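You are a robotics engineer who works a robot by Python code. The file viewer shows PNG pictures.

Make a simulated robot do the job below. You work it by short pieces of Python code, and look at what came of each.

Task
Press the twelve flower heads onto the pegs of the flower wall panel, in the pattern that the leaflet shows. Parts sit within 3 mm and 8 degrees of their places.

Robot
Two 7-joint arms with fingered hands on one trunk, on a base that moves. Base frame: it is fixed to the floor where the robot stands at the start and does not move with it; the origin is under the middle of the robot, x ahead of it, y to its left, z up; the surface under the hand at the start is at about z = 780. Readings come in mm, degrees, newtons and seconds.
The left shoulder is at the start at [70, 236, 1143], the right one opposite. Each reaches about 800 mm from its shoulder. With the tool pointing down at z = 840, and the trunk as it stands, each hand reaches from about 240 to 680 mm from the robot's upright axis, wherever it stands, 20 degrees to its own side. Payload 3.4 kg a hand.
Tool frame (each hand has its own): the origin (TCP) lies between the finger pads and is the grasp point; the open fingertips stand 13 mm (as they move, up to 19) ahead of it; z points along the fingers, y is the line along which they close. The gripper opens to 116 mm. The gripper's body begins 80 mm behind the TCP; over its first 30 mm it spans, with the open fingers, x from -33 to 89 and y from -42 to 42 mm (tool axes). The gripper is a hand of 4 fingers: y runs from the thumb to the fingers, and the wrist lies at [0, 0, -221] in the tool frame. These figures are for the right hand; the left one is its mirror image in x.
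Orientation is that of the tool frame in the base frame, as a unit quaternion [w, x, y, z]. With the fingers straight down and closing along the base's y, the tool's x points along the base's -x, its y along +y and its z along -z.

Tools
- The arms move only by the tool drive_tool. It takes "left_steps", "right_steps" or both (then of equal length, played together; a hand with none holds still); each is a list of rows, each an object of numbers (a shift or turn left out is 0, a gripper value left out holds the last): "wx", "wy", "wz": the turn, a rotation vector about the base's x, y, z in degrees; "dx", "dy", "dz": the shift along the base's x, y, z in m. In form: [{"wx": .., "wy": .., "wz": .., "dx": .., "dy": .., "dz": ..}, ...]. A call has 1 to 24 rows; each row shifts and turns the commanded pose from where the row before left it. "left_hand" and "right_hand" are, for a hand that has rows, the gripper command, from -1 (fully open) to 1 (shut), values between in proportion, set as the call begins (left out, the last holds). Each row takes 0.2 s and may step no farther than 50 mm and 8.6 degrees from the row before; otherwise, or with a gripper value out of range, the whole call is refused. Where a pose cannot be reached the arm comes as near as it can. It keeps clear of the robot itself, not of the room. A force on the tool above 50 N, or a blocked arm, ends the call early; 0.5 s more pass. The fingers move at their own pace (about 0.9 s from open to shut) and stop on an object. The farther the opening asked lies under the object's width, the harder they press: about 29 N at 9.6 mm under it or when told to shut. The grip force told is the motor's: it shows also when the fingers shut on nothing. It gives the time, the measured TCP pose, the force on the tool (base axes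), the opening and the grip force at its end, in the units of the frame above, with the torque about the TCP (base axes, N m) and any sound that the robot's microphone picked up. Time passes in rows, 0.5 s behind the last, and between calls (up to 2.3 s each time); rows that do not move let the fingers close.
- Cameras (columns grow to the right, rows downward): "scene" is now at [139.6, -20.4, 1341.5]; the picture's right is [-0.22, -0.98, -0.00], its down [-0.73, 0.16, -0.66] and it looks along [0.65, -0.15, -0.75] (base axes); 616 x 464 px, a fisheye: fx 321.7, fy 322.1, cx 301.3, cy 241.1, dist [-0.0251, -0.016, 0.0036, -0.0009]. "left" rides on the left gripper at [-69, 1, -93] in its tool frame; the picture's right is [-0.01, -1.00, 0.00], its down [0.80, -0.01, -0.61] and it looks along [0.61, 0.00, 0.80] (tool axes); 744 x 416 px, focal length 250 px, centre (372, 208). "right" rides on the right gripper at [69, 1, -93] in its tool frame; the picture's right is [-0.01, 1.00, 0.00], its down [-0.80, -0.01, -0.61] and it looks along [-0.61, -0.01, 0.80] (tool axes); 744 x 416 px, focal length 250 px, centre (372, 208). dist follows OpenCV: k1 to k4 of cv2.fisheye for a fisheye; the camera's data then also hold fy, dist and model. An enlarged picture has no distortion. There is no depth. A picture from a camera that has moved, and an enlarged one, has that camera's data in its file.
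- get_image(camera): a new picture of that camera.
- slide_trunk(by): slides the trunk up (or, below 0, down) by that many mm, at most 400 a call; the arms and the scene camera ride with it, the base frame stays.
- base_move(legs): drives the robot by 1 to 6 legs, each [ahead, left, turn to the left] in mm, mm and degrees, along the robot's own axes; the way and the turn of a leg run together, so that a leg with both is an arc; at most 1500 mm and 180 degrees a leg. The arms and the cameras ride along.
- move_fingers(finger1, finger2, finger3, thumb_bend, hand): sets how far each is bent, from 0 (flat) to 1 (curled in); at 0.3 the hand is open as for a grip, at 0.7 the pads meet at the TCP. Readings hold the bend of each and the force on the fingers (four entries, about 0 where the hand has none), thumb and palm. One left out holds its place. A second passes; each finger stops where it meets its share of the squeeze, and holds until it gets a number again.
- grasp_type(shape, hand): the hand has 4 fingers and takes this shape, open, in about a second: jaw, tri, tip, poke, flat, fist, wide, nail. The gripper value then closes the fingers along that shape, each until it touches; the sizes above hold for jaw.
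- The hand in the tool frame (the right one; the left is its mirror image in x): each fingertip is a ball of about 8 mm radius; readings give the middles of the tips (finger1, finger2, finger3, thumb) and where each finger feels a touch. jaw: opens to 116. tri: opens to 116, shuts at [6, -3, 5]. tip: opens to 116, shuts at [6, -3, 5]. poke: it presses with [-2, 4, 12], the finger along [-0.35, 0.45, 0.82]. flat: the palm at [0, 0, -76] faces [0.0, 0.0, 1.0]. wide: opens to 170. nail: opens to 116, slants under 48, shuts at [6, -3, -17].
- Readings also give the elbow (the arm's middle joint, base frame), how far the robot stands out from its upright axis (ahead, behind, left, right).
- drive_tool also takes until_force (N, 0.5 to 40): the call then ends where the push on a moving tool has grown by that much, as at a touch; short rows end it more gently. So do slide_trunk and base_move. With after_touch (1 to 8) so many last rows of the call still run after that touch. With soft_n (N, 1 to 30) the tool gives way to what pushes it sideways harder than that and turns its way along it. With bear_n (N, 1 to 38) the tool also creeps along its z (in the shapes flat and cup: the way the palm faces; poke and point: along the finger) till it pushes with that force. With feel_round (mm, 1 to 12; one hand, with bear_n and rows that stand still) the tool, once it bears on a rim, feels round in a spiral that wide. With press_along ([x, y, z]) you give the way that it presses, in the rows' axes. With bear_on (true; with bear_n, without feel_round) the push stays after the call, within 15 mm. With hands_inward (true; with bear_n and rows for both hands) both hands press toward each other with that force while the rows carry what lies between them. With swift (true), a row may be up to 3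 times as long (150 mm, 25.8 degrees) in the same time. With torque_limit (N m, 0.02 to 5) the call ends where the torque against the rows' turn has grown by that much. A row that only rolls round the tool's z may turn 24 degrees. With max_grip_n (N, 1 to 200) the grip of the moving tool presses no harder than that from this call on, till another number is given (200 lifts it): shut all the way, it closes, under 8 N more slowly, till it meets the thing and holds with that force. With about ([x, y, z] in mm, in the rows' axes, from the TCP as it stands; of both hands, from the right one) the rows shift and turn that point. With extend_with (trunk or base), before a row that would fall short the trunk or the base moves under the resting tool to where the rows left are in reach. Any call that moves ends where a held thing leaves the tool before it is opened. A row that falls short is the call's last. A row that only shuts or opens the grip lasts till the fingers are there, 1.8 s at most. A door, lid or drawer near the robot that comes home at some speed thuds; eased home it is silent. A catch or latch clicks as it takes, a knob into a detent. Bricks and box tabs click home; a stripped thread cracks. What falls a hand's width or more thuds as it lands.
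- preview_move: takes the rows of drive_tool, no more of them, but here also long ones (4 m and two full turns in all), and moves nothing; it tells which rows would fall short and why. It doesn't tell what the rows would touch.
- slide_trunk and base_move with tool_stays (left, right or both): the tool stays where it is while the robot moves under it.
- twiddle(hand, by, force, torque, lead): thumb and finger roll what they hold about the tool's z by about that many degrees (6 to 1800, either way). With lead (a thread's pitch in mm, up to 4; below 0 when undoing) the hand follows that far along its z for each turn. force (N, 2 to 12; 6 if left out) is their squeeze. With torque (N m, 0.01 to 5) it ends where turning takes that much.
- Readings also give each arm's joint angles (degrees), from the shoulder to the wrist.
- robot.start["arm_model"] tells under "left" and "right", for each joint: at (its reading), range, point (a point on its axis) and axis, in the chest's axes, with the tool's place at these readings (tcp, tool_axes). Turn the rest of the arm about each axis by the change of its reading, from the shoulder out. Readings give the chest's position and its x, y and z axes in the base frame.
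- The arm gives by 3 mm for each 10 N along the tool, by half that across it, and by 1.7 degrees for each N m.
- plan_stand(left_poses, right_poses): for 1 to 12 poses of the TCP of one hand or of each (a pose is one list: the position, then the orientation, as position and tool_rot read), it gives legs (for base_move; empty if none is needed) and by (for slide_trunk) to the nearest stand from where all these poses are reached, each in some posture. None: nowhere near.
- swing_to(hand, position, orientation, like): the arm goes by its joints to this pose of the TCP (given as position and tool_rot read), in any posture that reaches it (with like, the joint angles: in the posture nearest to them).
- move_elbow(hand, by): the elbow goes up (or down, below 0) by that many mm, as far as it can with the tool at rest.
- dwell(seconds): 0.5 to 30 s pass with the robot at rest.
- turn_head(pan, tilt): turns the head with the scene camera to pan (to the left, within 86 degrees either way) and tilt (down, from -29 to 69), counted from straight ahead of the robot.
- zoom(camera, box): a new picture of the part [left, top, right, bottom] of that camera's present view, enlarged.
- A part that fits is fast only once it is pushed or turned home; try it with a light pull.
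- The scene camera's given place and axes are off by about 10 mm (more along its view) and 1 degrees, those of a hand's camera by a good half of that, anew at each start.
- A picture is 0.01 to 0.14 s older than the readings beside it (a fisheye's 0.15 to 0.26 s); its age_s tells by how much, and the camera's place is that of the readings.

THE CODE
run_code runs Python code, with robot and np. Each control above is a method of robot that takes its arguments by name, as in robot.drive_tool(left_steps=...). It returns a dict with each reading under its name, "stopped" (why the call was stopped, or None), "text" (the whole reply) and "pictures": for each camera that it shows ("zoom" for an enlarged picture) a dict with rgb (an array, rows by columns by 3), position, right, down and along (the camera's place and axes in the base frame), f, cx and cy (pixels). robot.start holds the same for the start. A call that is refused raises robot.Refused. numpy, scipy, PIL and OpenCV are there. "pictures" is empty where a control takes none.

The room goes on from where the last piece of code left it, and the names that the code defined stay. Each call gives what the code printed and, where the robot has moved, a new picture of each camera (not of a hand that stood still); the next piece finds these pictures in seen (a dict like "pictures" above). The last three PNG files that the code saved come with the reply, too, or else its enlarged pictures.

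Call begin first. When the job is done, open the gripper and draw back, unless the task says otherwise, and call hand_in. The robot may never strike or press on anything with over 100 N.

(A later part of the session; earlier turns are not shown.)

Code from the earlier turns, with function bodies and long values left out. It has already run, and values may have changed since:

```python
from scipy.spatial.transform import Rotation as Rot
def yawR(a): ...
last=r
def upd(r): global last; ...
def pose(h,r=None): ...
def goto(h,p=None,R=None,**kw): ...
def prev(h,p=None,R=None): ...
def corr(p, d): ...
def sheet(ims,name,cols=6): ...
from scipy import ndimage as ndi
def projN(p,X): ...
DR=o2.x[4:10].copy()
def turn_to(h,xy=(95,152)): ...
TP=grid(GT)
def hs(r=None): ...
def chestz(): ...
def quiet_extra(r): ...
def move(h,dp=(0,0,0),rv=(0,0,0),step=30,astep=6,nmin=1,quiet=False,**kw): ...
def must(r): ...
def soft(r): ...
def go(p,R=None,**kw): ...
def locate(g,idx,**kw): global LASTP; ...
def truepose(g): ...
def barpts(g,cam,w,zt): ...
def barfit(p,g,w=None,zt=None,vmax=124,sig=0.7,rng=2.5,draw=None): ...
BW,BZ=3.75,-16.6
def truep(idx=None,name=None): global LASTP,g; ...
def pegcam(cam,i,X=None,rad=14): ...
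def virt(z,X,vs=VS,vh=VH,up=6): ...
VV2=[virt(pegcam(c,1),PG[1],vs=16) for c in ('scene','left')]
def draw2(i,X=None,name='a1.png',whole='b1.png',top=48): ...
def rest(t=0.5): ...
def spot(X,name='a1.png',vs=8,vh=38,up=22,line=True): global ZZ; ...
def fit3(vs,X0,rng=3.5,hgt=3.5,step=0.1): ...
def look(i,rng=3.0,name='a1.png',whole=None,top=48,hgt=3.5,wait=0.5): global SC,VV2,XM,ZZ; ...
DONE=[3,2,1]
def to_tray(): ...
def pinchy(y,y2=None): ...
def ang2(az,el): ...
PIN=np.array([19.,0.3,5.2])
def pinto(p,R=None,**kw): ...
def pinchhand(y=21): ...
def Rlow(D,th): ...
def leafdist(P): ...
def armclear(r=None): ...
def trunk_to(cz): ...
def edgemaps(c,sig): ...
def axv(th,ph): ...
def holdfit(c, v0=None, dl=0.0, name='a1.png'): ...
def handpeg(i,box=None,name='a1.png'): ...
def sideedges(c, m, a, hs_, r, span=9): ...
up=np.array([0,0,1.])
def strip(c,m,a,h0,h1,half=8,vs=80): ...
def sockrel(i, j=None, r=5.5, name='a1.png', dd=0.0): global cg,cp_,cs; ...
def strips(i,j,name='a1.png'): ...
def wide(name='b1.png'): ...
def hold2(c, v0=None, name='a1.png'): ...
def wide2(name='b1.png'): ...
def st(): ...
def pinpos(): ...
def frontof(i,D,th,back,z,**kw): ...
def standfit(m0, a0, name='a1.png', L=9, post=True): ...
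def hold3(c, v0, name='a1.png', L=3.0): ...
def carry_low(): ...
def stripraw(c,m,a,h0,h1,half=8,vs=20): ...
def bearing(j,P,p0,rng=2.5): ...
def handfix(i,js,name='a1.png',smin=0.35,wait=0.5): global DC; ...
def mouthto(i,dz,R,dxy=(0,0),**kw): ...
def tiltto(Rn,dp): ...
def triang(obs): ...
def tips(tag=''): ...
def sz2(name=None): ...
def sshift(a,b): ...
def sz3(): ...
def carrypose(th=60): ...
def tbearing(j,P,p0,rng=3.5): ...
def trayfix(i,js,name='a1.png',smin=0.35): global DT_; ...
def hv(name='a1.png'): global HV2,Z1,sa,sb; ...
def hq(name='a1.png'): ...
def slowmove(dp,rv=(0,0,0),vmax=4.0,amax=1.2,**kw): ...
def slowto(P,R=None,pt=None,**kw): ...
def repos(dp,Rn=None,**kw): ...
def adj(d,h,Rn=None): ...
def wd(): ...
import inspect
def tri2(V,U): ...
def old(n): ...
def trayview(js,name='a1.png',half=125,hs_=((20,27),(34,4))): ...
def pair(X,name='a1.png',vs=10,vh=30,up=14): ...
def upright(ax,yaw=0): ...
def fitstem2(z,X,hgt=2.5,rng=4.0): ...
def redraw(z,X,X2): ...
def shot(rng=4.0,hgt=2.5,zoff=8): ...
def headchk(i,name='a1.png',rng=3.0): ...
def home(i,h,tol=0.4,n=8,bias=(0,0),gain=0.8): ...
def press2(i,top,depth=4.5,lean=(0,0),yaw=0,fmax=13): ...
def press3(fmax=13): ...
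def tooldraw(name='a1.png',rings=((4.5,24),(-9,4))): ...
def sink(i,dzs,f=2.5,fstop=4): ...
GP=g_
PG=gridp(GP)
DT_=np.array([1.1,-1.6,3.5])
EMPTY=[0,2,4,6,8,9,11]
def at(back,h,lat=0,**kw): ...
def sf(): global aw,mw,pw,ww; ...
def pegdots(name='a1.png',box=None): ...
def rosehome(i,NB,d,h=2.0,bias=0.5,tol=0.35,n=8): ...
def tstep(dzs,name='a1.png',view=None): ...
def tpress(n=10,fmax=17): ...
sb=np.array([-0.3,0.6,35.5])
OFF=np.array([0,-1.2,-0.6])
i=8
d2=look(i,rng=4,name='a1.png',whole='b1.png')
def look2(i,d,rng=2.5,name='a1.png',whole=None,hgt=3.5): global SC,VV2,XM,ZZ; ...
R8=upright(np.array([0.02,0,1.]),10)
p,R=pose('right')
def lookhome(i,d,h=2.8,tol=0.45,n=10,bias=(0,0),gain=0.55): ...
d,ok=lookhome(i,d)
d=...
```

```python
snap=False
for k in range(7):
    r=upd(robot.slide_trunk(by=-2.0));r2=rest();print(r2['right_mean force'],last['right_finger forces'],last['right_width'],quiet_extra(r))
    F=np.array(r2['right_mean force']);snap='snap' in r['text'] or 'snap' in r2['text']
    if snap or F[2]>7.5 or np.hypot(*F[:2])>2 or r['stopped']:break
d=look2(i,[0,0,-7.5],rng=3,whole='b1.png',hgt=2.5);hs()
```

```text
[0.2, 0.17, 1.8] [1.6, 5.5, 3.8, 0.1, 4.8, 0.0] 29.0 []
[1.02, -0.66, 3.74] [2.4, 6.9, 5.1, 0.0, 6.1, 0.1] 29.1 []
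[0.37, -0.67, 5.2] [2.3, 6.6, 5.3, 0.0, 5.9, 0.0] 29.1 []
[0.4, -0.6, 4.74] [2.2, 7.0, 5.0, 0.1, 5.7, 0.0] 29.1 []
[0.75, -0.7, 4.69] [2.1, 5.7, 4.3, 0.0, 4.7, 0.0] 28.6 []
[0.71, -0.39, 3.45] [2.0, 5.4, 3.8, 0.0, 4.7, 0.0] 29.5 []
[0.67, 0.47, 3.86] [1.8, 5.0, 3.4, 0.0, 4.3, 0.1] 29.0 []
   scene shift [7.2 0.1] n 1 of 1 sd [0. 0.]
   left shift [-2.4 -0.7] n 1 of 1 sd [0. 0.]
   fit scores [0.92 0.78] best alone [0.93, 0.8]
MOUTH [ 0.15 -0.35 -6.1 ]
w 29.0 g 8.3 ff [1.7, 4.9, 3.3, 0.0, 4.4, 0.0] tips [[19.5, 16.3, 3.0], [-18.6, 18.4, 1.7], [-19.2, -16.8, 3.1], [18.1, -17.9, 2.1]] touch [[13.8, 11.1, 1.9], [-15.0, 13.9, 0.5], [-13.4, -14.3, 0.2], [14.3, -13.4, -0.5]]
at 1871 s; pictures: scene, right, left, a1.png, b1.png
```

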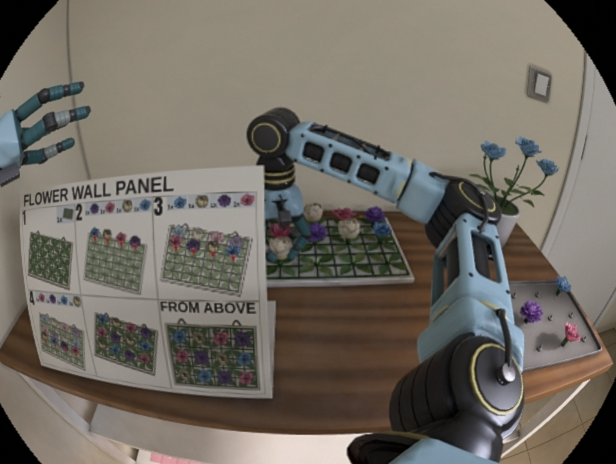

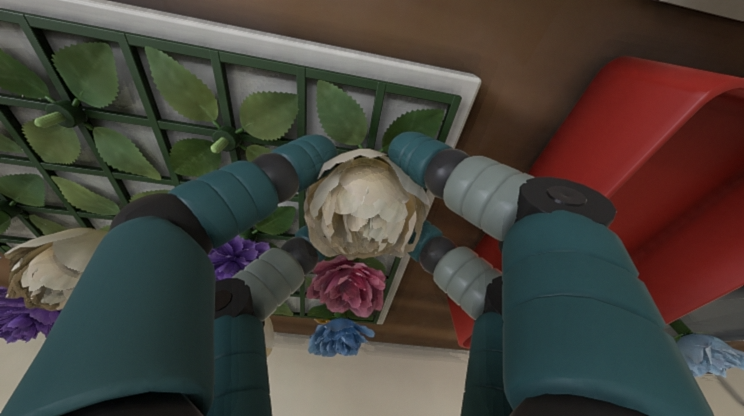

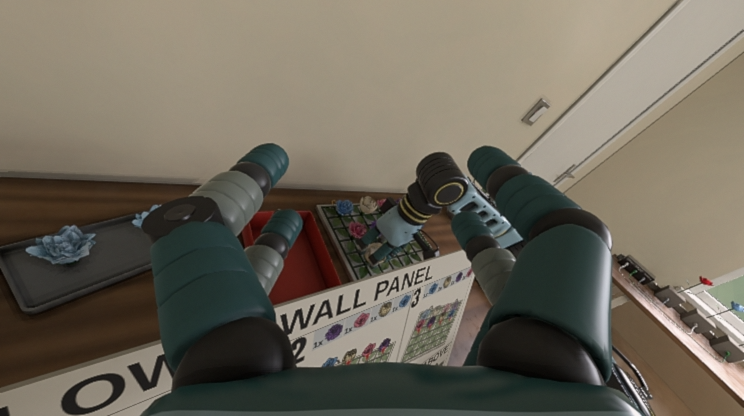

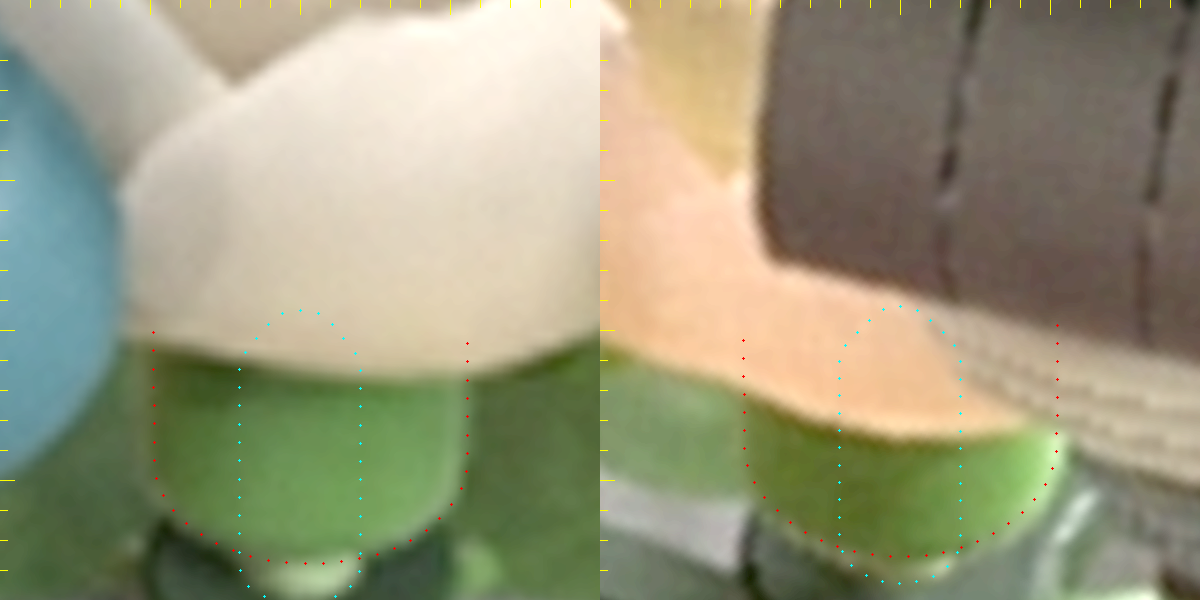

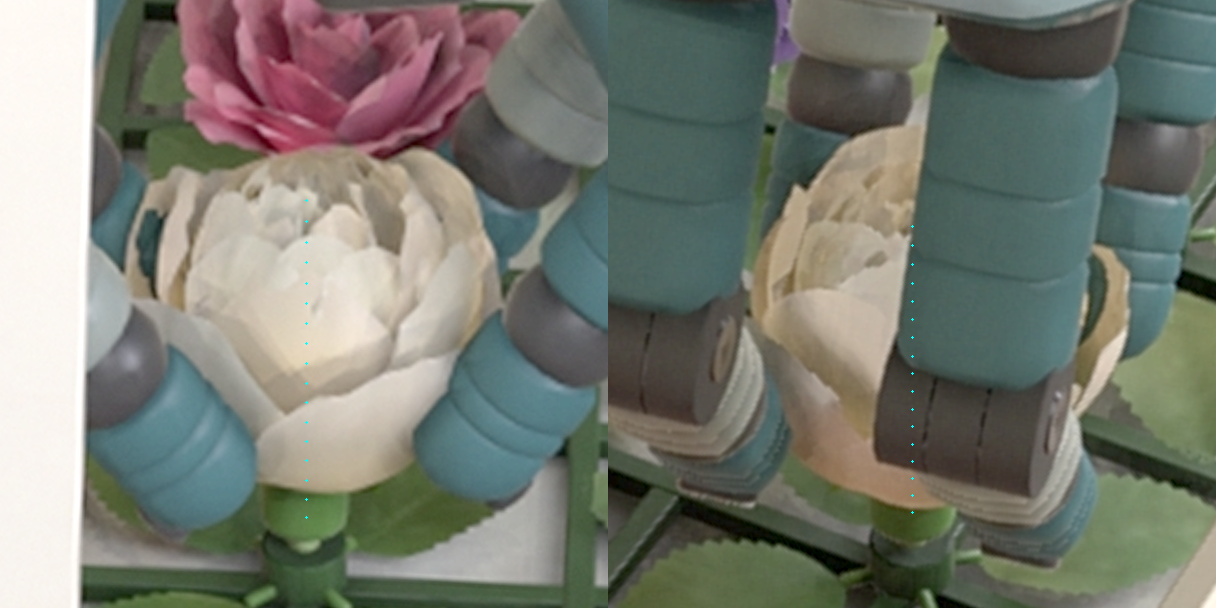

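```python
r=upd(robot.drive_tool(right_steps=[{}],right_hand=0.28,max_grip_n=10));hs();print(r['right_force'],quiet_extra(r))
for k in range(3):
    r=upd(robot.slide_trunk(by=8));print(r['right_force'],r['right_finger forces'])
r=upd(robot.slide_trunk(by=40));armclear()
upd(robot.grasp_type(shape='poke',hand='right'))
R=yawR(0);t=PG[8]+OFF-R.apply([1.5,-0.6,0])+[-1,0,0]
must(goto('right',[t[0],t[1],PG[8][2]-6+53+14+7],R,step=6,quiet=True,until_force=2));rest();armclear();hs()
spot(PG[8],'a1.png',vs=8,vh=42,up=30)
```

```text
w 41.1 g 0.0 ff [0.0, 0.0, 0.0, 0.1, 0.0, 0.0] tips [[18.7, 27.5, 3.7], [-19.5, 28.6, 4.4], [-19.2, -28.7, 4.6], [18.2, -27.9, 3.9]] touch None
[0.2, -0.7, -0.6] []
[0.5, -0.2, -0.4] [0.0, 0.0, 0.0, 0.0, 0.0, 0.0]
[-0.8, 0.5, 0.1] [0.0, 0.1, 0.0, 0.0, 0.1, 0.0]
[-0.4, 0.3, 0.2] [0.1, 0.1, 0.0, 0.0, 0.0, 0.0]
   elbow [ 571.5  -47.7 1037.3] wrist [ 696.  221. 1117.] forearm-leaflet 118 joints [108.9, 80.5, -92.1, 98.9, 94.1, -105.3, -29.4]
   elbow [ 570.8  -47.2 1030.8] wrist [ 703.  221. 1103.] forearm-leaflet 115 joints [106.8, 80.6, -92.5, 98.0, 94.7, -103.2, -20.4]
w 0.1 g 0.0 ff [0.0, 0.1, 0.1, 0.0, 0.0, 0.0] tips [[19.7, 11.8, -21.6], [-19.4, 12.0, -20.6], [-19.3, -13.1, -21.6], [0.9, 1.2, 6.2]] touch None
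at 1879 s; pictures: scene, right, left, a1.png
```

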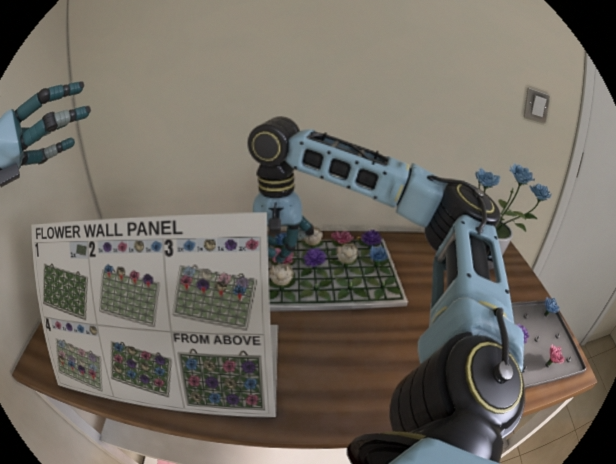

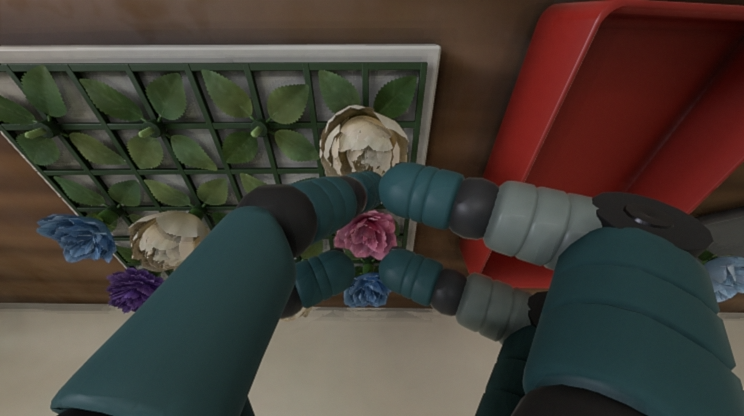

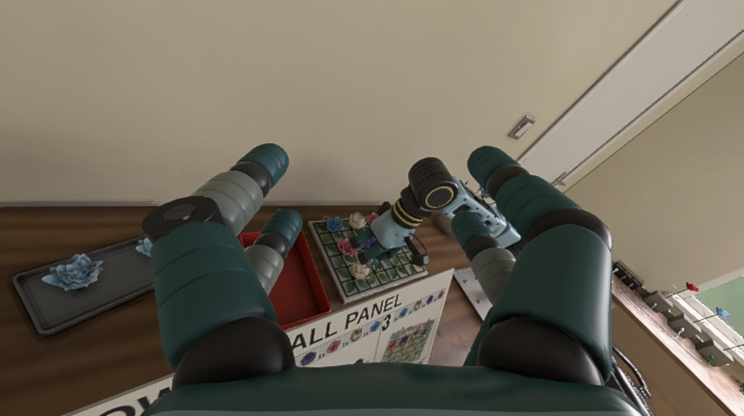

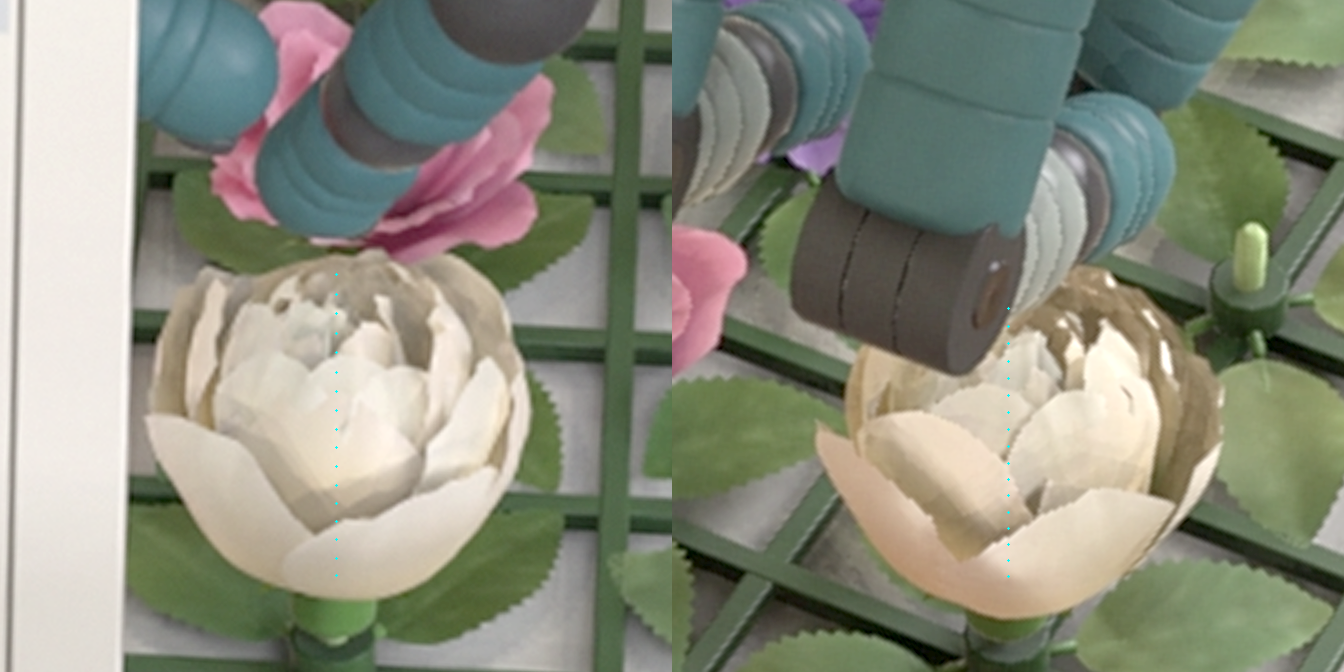

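```python
tp=truep(name='b1.png');print('finger rel tip',tp[0]+tp[1].apply([1.5,-0.6,14])-PG[8])
g1,e,n=locate(GP,[9,10,11],rad=40,fixyaw=True);print(g1-GP,e,n);tp=truepose(g1);print('finger rel tip',tp[0]+tp[1].apply([1.5,-0.6,14])-PG[8])
```

```text
bars off [-4.24 -1.18  0.56] score 0.66 n 91
finger rel tip [ 3.46  0.2  54.6 ]
[ 0.17 -1.23  0.1   0.05] 0.04620047807228078 3
finger rel tip [-0.95  0.25 55.06]
at 1879 s; pictures: b1.png
```

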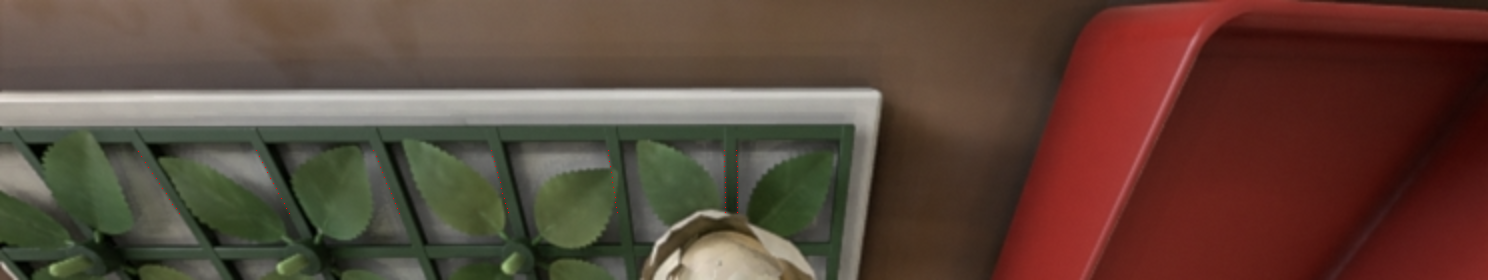

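```python
PCAL=LASTP;gcal=g1.copy()
must(move('right',(-0.7,-0.7,-3),step=1.5,quiet=True,until_force=2));rest()
g1,e,n=locate(GP,[9,10,11],rad=40,fixyaw=True);tp=truepose(g1);f=tp[0]+tp[1].apply([1.5,-0.6,14])-PG[8];print('finger rel tip',f,e,n)
if np.hypot(f[0]+1.5,f[1]+0.4)<1.6:
    ok=tpress(n=12)
rest();spot(PG[8],'a1.png',vs=8,vh=42,up=30)
```

```text
finger rel tip [-1.63 -1.05 52.41] 0.01727767659506413 3
[-0.1, -0.2, -0.3] 0.1 None []
[0.7, 0.1, 0.5] 0.1 None []
[0.5, -0.2, 0.0] 0.1 None []
[0.1, -0.5, 2.3] 2.1 [None, None, None, [2.0, -0.6, 15.9]] []
[0.3, -0.9, 3.1] 3.9 [None, None, None, [2.2, 0.2, 15.7]] []
[-0.2, 0.6, 5.9] 6.7 [None, None, None, [2.8, 1.4, 15.0]] []
[0.0, -0.3, 6.4] 6.0 [None, None, None, [2.3, -3.6, 15.8]] ['heard: snap']
at 1887 s; pictures: scene, right, left, a1.png
```

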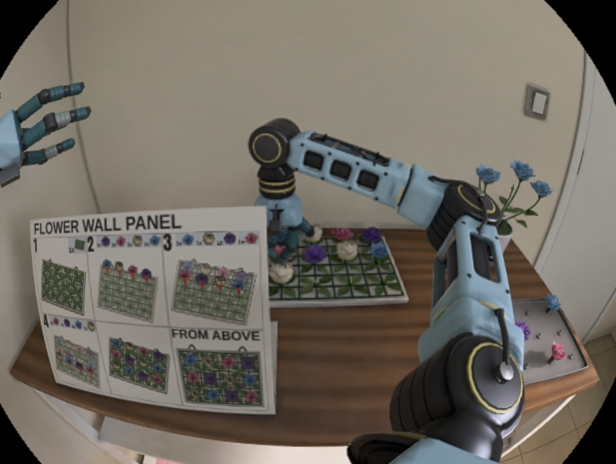

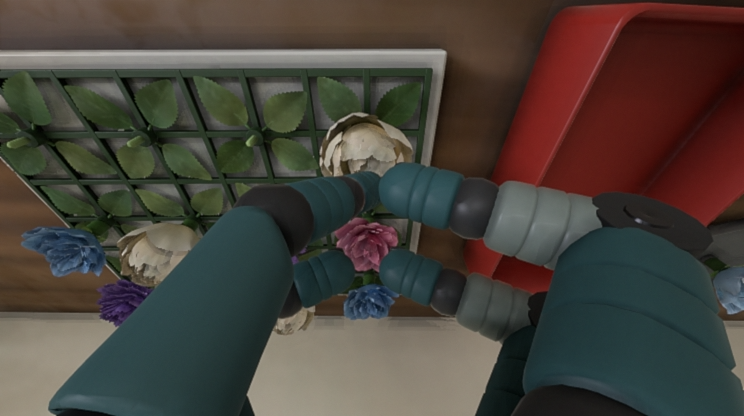

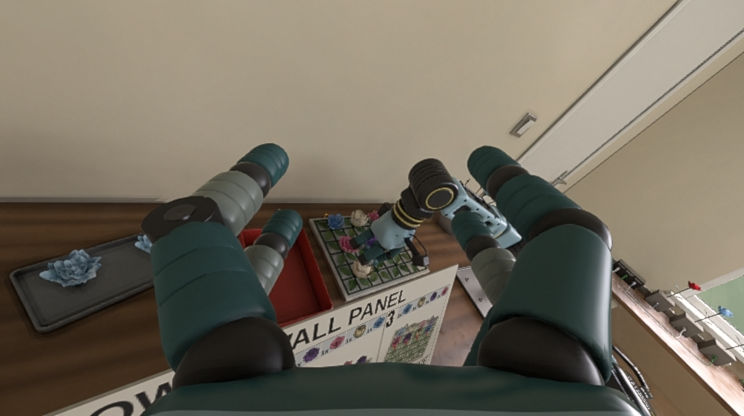

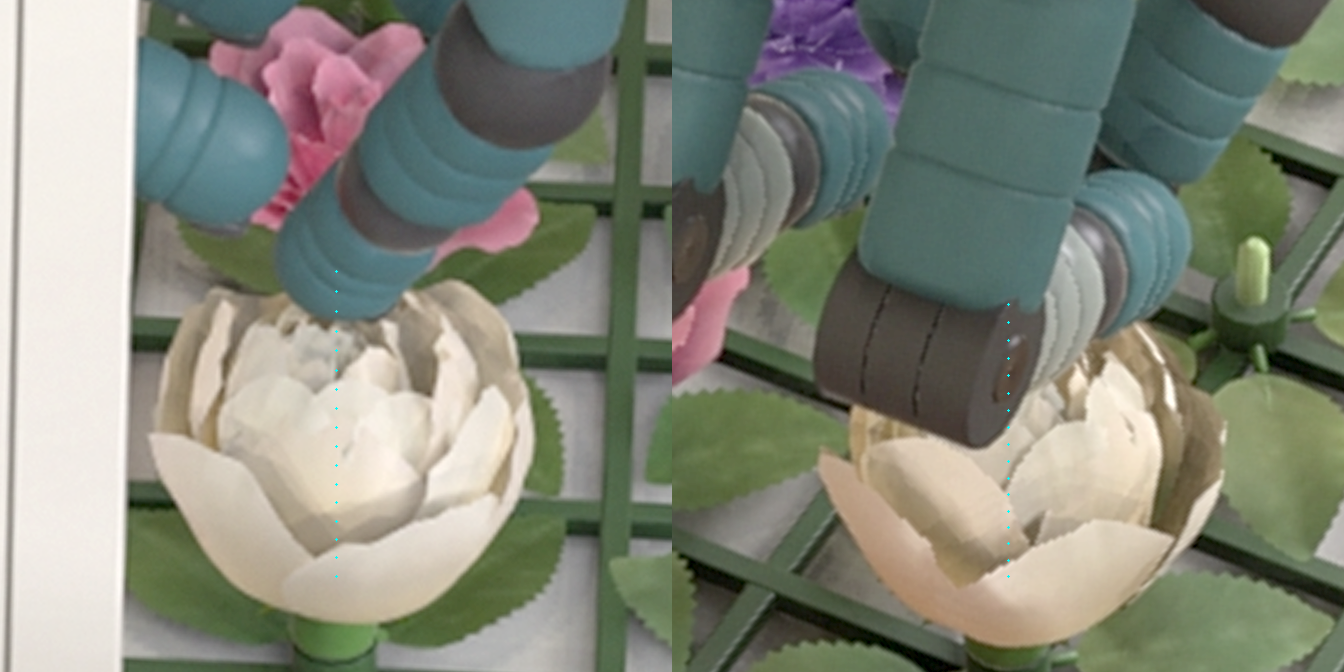

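```python
upd(robot.slide_trunk(by=10));must(move('right',(0,0,25),step=10,quiet=True));DONE.append(8)
must(goto('right',[705,100,905],yawR(0),step=20,quiet=True));upd(robot.grasp_type(shape='jaw',hand='right'));rest();armclear()
def edgescan(p,g,xs,zt):
    c=corr(p,DR);Rz=Rot.from_euler('z',g[3],degrees=True).as_matrix();ts=np.arange(-135,135.1,1.5);ts=ts[np.abs((ts+17.5)%35-17.5)>7]
    A=np.asarray(p['rgb']).astype(np.float32);I=-(A[...,1]-A[...,0]*1.15);gy=ndi.gaussian_filter(I,0.7,order=(1,0));out=[]
    for x in xs:
        u=projN(c,np.c_[0*ts+x,ts,0*ts+zt]@Rz.T+g[:3]);u=u[(u[:,0]>60)&(u[:,0]<684)&(u[:,1]>8)&(u[:,1]<124)]-.5
        out.append(np.tanh(ndi.map_coordinates(gy,[u[:,1],u[:,0]],order=1)/6).mean() if len(u) else 0)
    return np.array(out)
print(BW,BZ)
CAL=[(PCAL,gcal)]
g1,e,n=locate(GP,[9,10,11],rad=40,fixyaw=True);print(g1-GP,e,n);CAL.append((LASTP,g1));d,s,n=barfit(LASTP,g1,rng=3);print('bars',d,s,n)
must(goto('right',[750,100,905],yawR(0),step=20,quiet=True));rest()
g1,e,n=locate(GP,[9,10,11],rad=40,fixyaw=True);print(g1-GP,e,n);CAL.append((LASTP,g1));d,s,n=barfit(LASTP,g1,rng=3);print('bars',d,s,n)
xs=np.arange(-113,-97,0.05)
for p,g1 in CAL:
    s=edgescan(p,g1,xs,BZ);print('inner edge',xs[s.argmax()].round(2),s.max().round(2),'outer',xs[s.argmin()].round(2),s.min().round(2))
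```

```text
elbow [ 525.5 -114.2 1007.4] wrist [ 706.  101. 1127.] forearm-leaflet 189 joints [107.9, 98.7, -84.5, 103.6, 92.7, -113.1, -33.1]
3.75 -16.6
[-0.41 -1.48 -0.47 -0.  ] 0.01962089572863491 3
bars [-0.23 -0.01 -0.07] 0.6095379571786491 214
[ 0.1  -1.67  0.29 -0.  ] 0.02390049830674091 3
bars [ 0.19 -0.   -0.27] 0.5073734887005319 410
inner edge -103.1 0.41 outer -107.35 -0.85
inner edge -103.0 0.47 outer -107.05 -0.88
inner edge -113.0 0 outer -113.0 0
at 1894 s; pictures: scene, right, left, 3802_zoom.png, 3803_zoom.png, 3804_zoom.png
```

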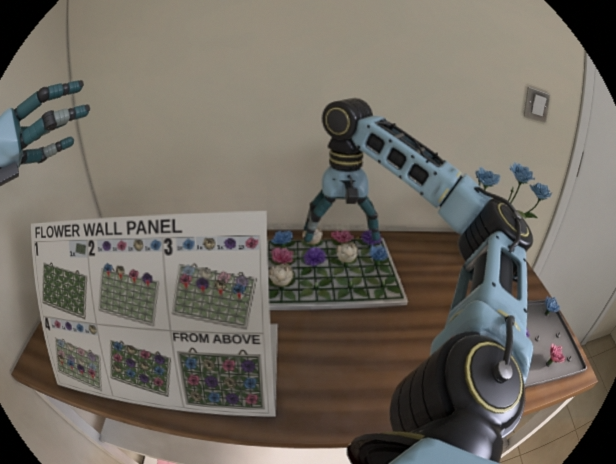

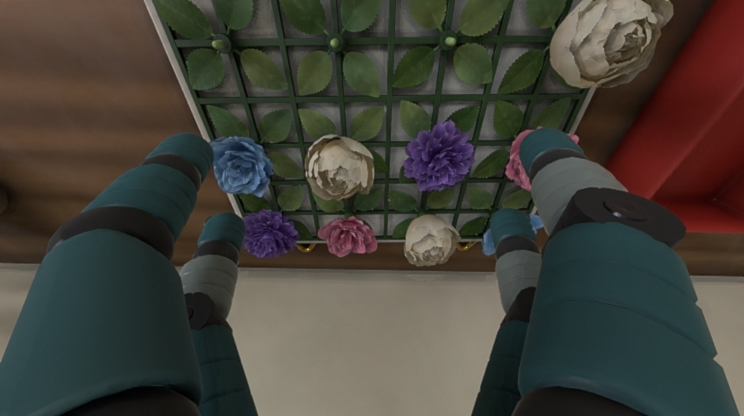

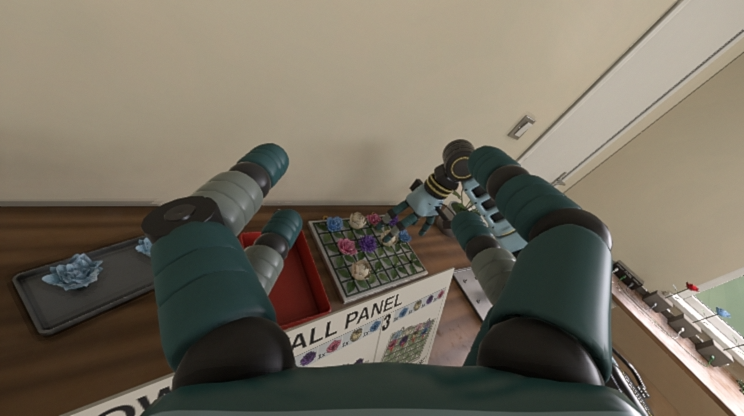

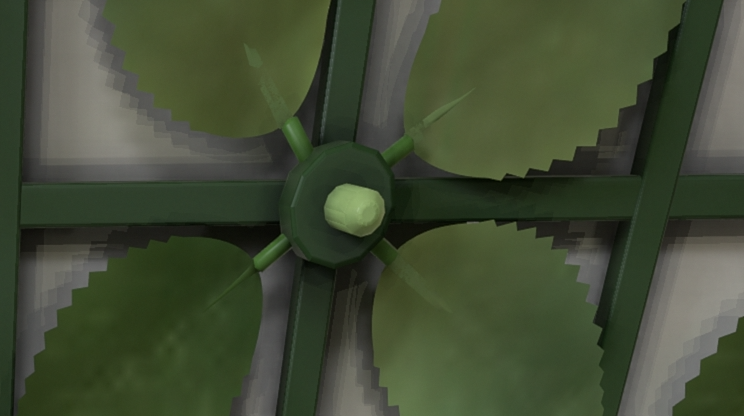

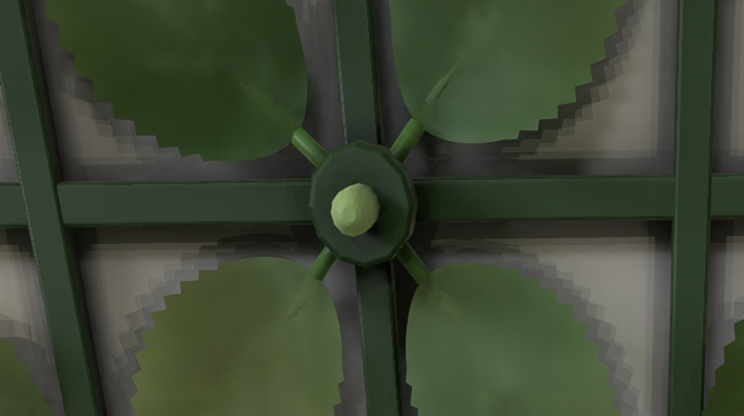

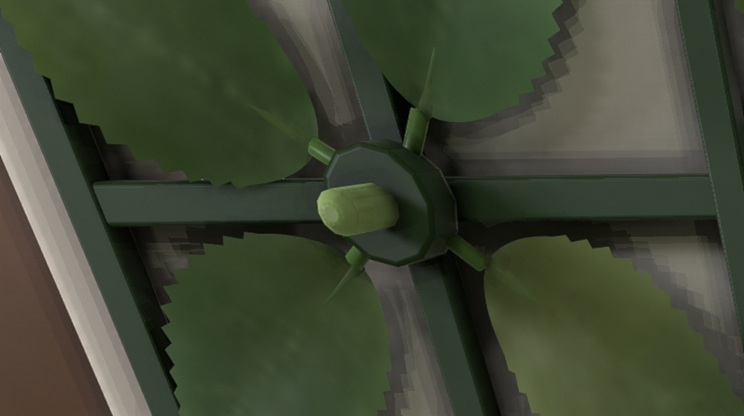

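```python
src=inspect.getsource(barpts).replace('np.arange(-70,71,35)','np.arange(-105,71,35)');exec(src)
for p,g1 in CAL: print(barfit(p,g1,rng=3))
to_tray()
must(upd(robot.slide_trunk(by=float(1270-chestz()))))
must(turn_to(15.8,xy=(-10,-312)))
upd(robot.turn_head(pan=-22,tilt=50))
pinchhand(21)
DA=35;dv=ang2(DA,0);nv=np.cross(up,dv)
P1=np.array([565,-530,960.]);R1=Rlow(20,35)
print(prev('right',P1-R1.apply(PIN),R1)[:60])
r=must(pinto(P1,R1,step=25,astep=5));print(r['right_joint angles'],r['right_elbow'])
R=Rlow(DA,60);P=np.r_[TP[3][:2],860]-65*dv
print(prev('right',P-R.apply(PIN),R)[:60])
```

```text
(array([-0.02,  0.16,  0.35]), np.float64(0.4779160155718021), 173)
(array([ 0.1 ,  0.03, -0.18]), np.float64(0.5630069244980225), 323)
(array([ 0.19, -0.  , -0.27]), np.float64(0.5073734887005319), 410)
base [89.2, 153.7, 3.1] None []
[89.3, 131.1, -79.0, 131.4, 97.5, -97.5, -49.1] [22.5, -313.3, 1151.9] left [ 666.8    5.2 1342.1]
base [-17.7, -304.9, 16.0] None []
w 54.4 g 0.0 ff [0.0, 0.1, 0.0, 0.0, 0.1, 0.0] tips [[19.0, 23.4, -5.0], [-18.6, 12.0, -20.8], [-18.7, -11.6, -20.4], [17.6, -45.7, 5.2]] touch None
w 75.4 g 0.1 ff [0.0, 0.0, 0.1, 0.1, 0.1, 0.1] tips [[19.4, 45.1, 3.9], [-18.6, 12.0, -20.8], [-18.7, -11.6, -20.4], [18.3, -45.8, 4.3]] touch None
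w 27.7 g 0.0 ff [0.0, 0.0, 0.0, 0.0, 0.0, 0.0] tips [[18.7, 22.2, 4.5], [-18.6, 12.0, -20.8], [-18.7, -11.6, -20.4], [17.9, -21.7, 5.0]] touch None
every row is in reach
right fingertips at the last pose, as 
right pos [ 576.5 -522.8  974.4] rot [  6.31 -34.49  19.29] F [-0.4, 0.7, -0.6] w 27.2 g 0.1 stop None
[77.6, 85.3, -98.1, 115.8, 56.4, -42.6, -48.7] [239.7, -761.4, 1254.4]
every row is in reach
right fingertips at the last pose, as
at 1920 s; pictures: scene, right, left
```

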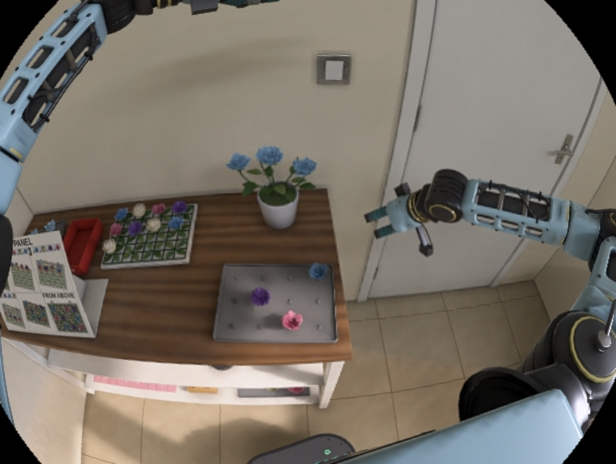

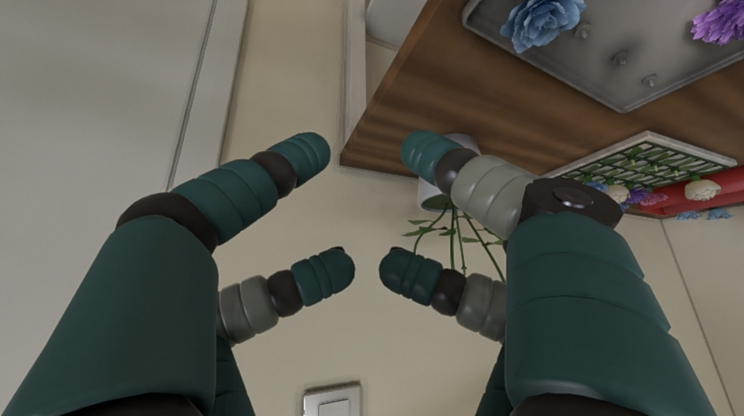

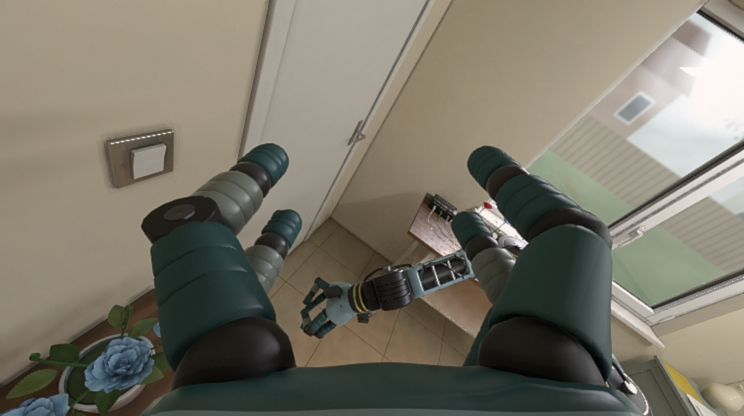

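```python
must(frontof(3,DA,60,65,860,step=20,astep=4,quiet=True));print(last['right_joint angles'],last['right_elbow'])
must(frontof(3,DA,60,46,818,step=8,quiet=True,until_force=3));rest();print(last['right_joint angles'],pinpos())
print(DT_,EMPTY);DT_=np.array([2.2,-0.8,2.0])
post,t,R=trayfix(3,[7,2,6,1,0,5,4],name='b1.png')
mw,aw,pw=standfit(post,up,name='c1.png');print('axis dv %.2f nv %.2f'%(aw@dv,aw@nv))
```

```text
[46.3, 72.0, -97.8, 112.0, -42.2, -30.2, 24.5] [262.9, -734.1, 1191.4]
[42.2, 64.0, -95.5, 100.7, -49.9, -28.9, 32.4] [ 534.84 -410.77  819.3 ]
[ 3.  -0.4  2. ] [0, 2, 4, 6, 8, 9, 11, 7, 1]
   bearings [(3, -0.66, 0.36), (2, -0.9, 0.76), (6, -0.56, 0.56), (1, -1.24, 0.74), (0, -1.6, 0.41), (5, -0.9, 0.55), (4, -1.26, 0.67)] res [-0.03  0.03 -0.03  0.09  0.12 -0.05 -0.06] e [0.43 0.18 0.56]
   post in FK [ 570.47 -381.79  786.8 ] dist 142.77
stand v [ 0.03  0.96  5.08  0.23 -1.39] score 0.88 mouth [ 574.65 -378.78  786.34] axis [-0.02 -0.02  1.  ] pinch-mouth [-39.49 -32.43  32.24]
axis dv -0.02 nv -0.00
at 1925 s; pictures: scene, right, b1.png, c1.png
```

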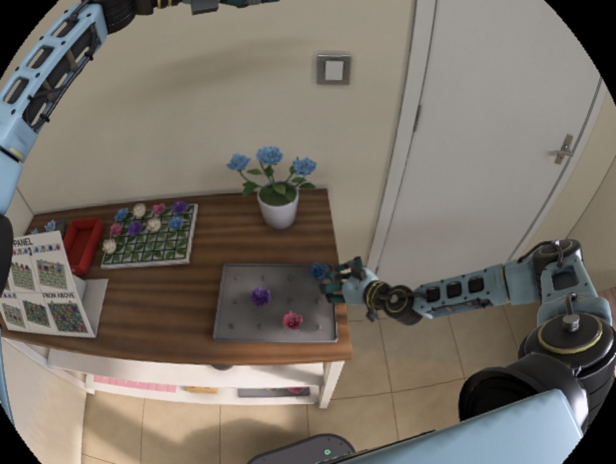

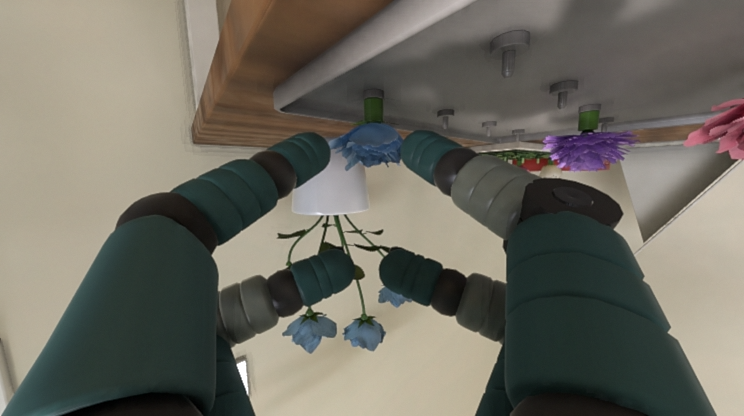

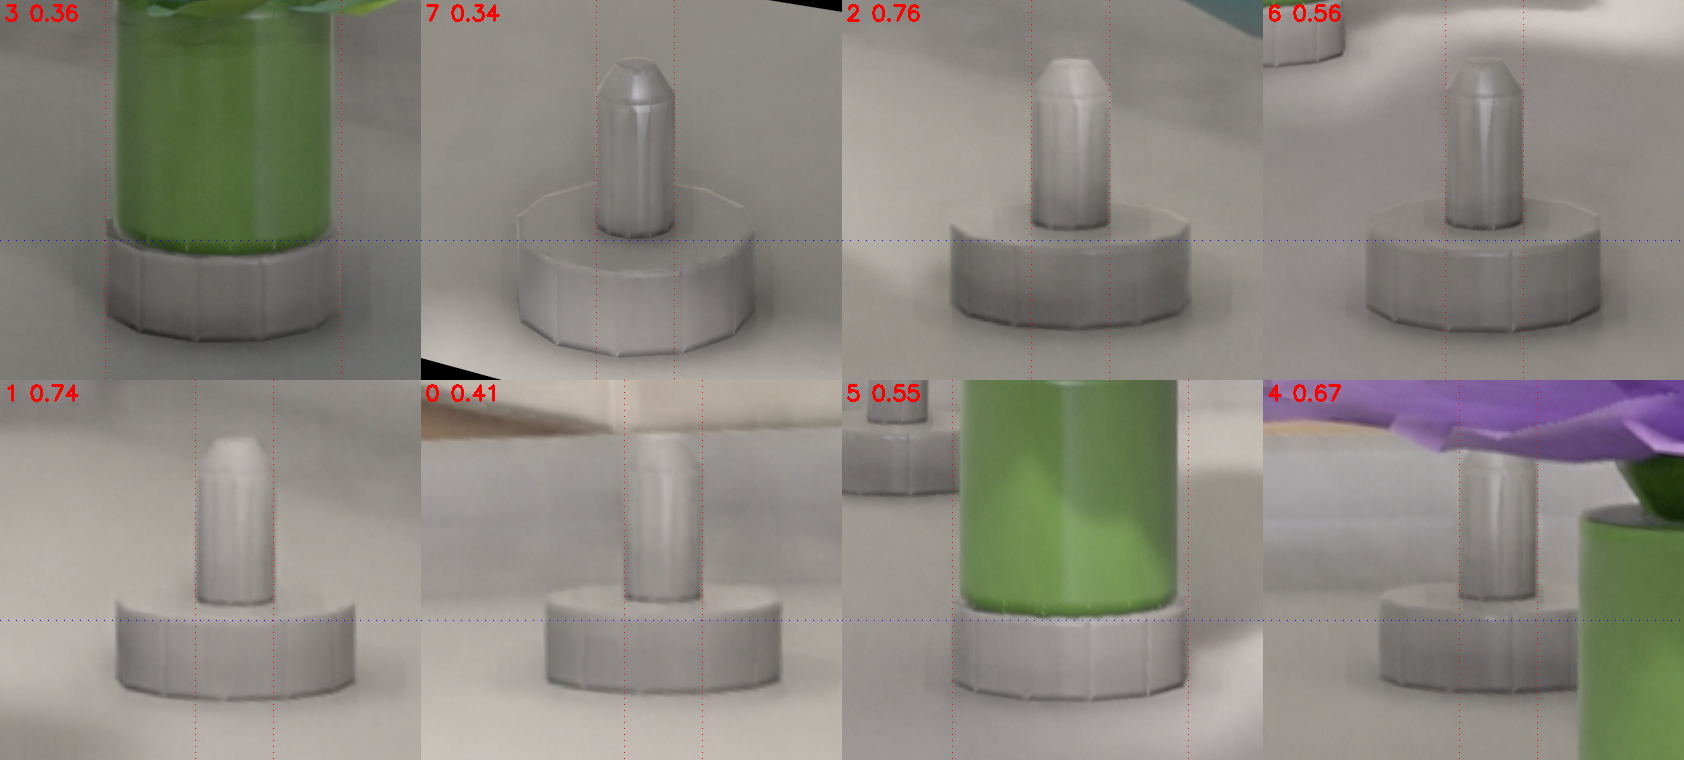

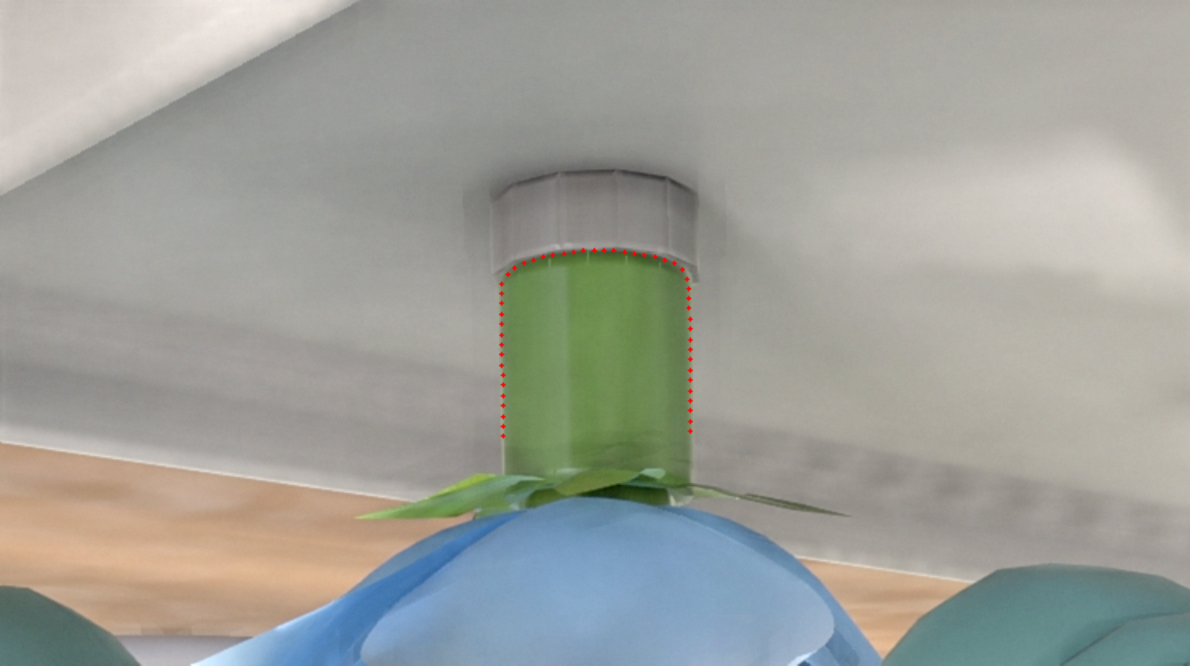

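```python
post[2]=787.5;post=post+2.0*dv;R7=Rlow(DA,61.5);pinchy(19);ims=[]
for b,h in ((48,16),(30,15),(21,11),(13,9),(7,7.5)):
    must(at(b,h,step=2.0 if b>25 else 1.2,quiet=True,until_force=2));print(b,last['right_finger forces'],last['right_force'],last.get('right_touch'));ims.append(wide2(None))
    if max(last['right_finger forces'])>0.5:break
sheet(ims[-4:],'a1.png',2);mw=post.copy();e=sf();print(e)
```

```text
w 24.8 g 0.0 ff [0.1, 0.1, 0.1, 0.1, 0.0, 0.0] tips [[18.6, 19.4, 5.6], [-18.6, 12.0, -20.8], [-18.7, -11.6, -20.4], [18.6, -19.9, 5.4]] touch None
48 [0.0, 0.0, 0.0, 0.1, 0.0, 0.0] [0.2, -0.4, -1.1] None
30 [0.0, 0.2, 0.1, 0.1, 0.0, 0.0] [0.0, -0.3, 0.8] None
21 [0.1, 0.0, 0.1, 0.0, 0.0, 0.0] [-0.1, 0.5, -0.3] None
13 [0.0, 0.0, 0.0, 0.0, 0.0, 0.1] [1.0, 0.7, -0.5] None
7 [0.0, 0.0, 0.1, 0.1, 0.0, 0.1] [0.2, 0.4, 0.0] None
stand v [-0.01 -0.15  2.32  0.23  1.67] score 0.75 mouth [ 574.01 -379.39  787.02] axis [ 0.01 -0.    1.  ] pinch-mouth [-6.77 -5.01  8.86]
axis dv 0.00 nv -0.01 | dl -8.86 lat -0.14 h 8.82 theta_rel 62.1
[ 6.5   4.75 -1.85]
at 1937 s; pictures: scene, right, a1.png, c1.png
```

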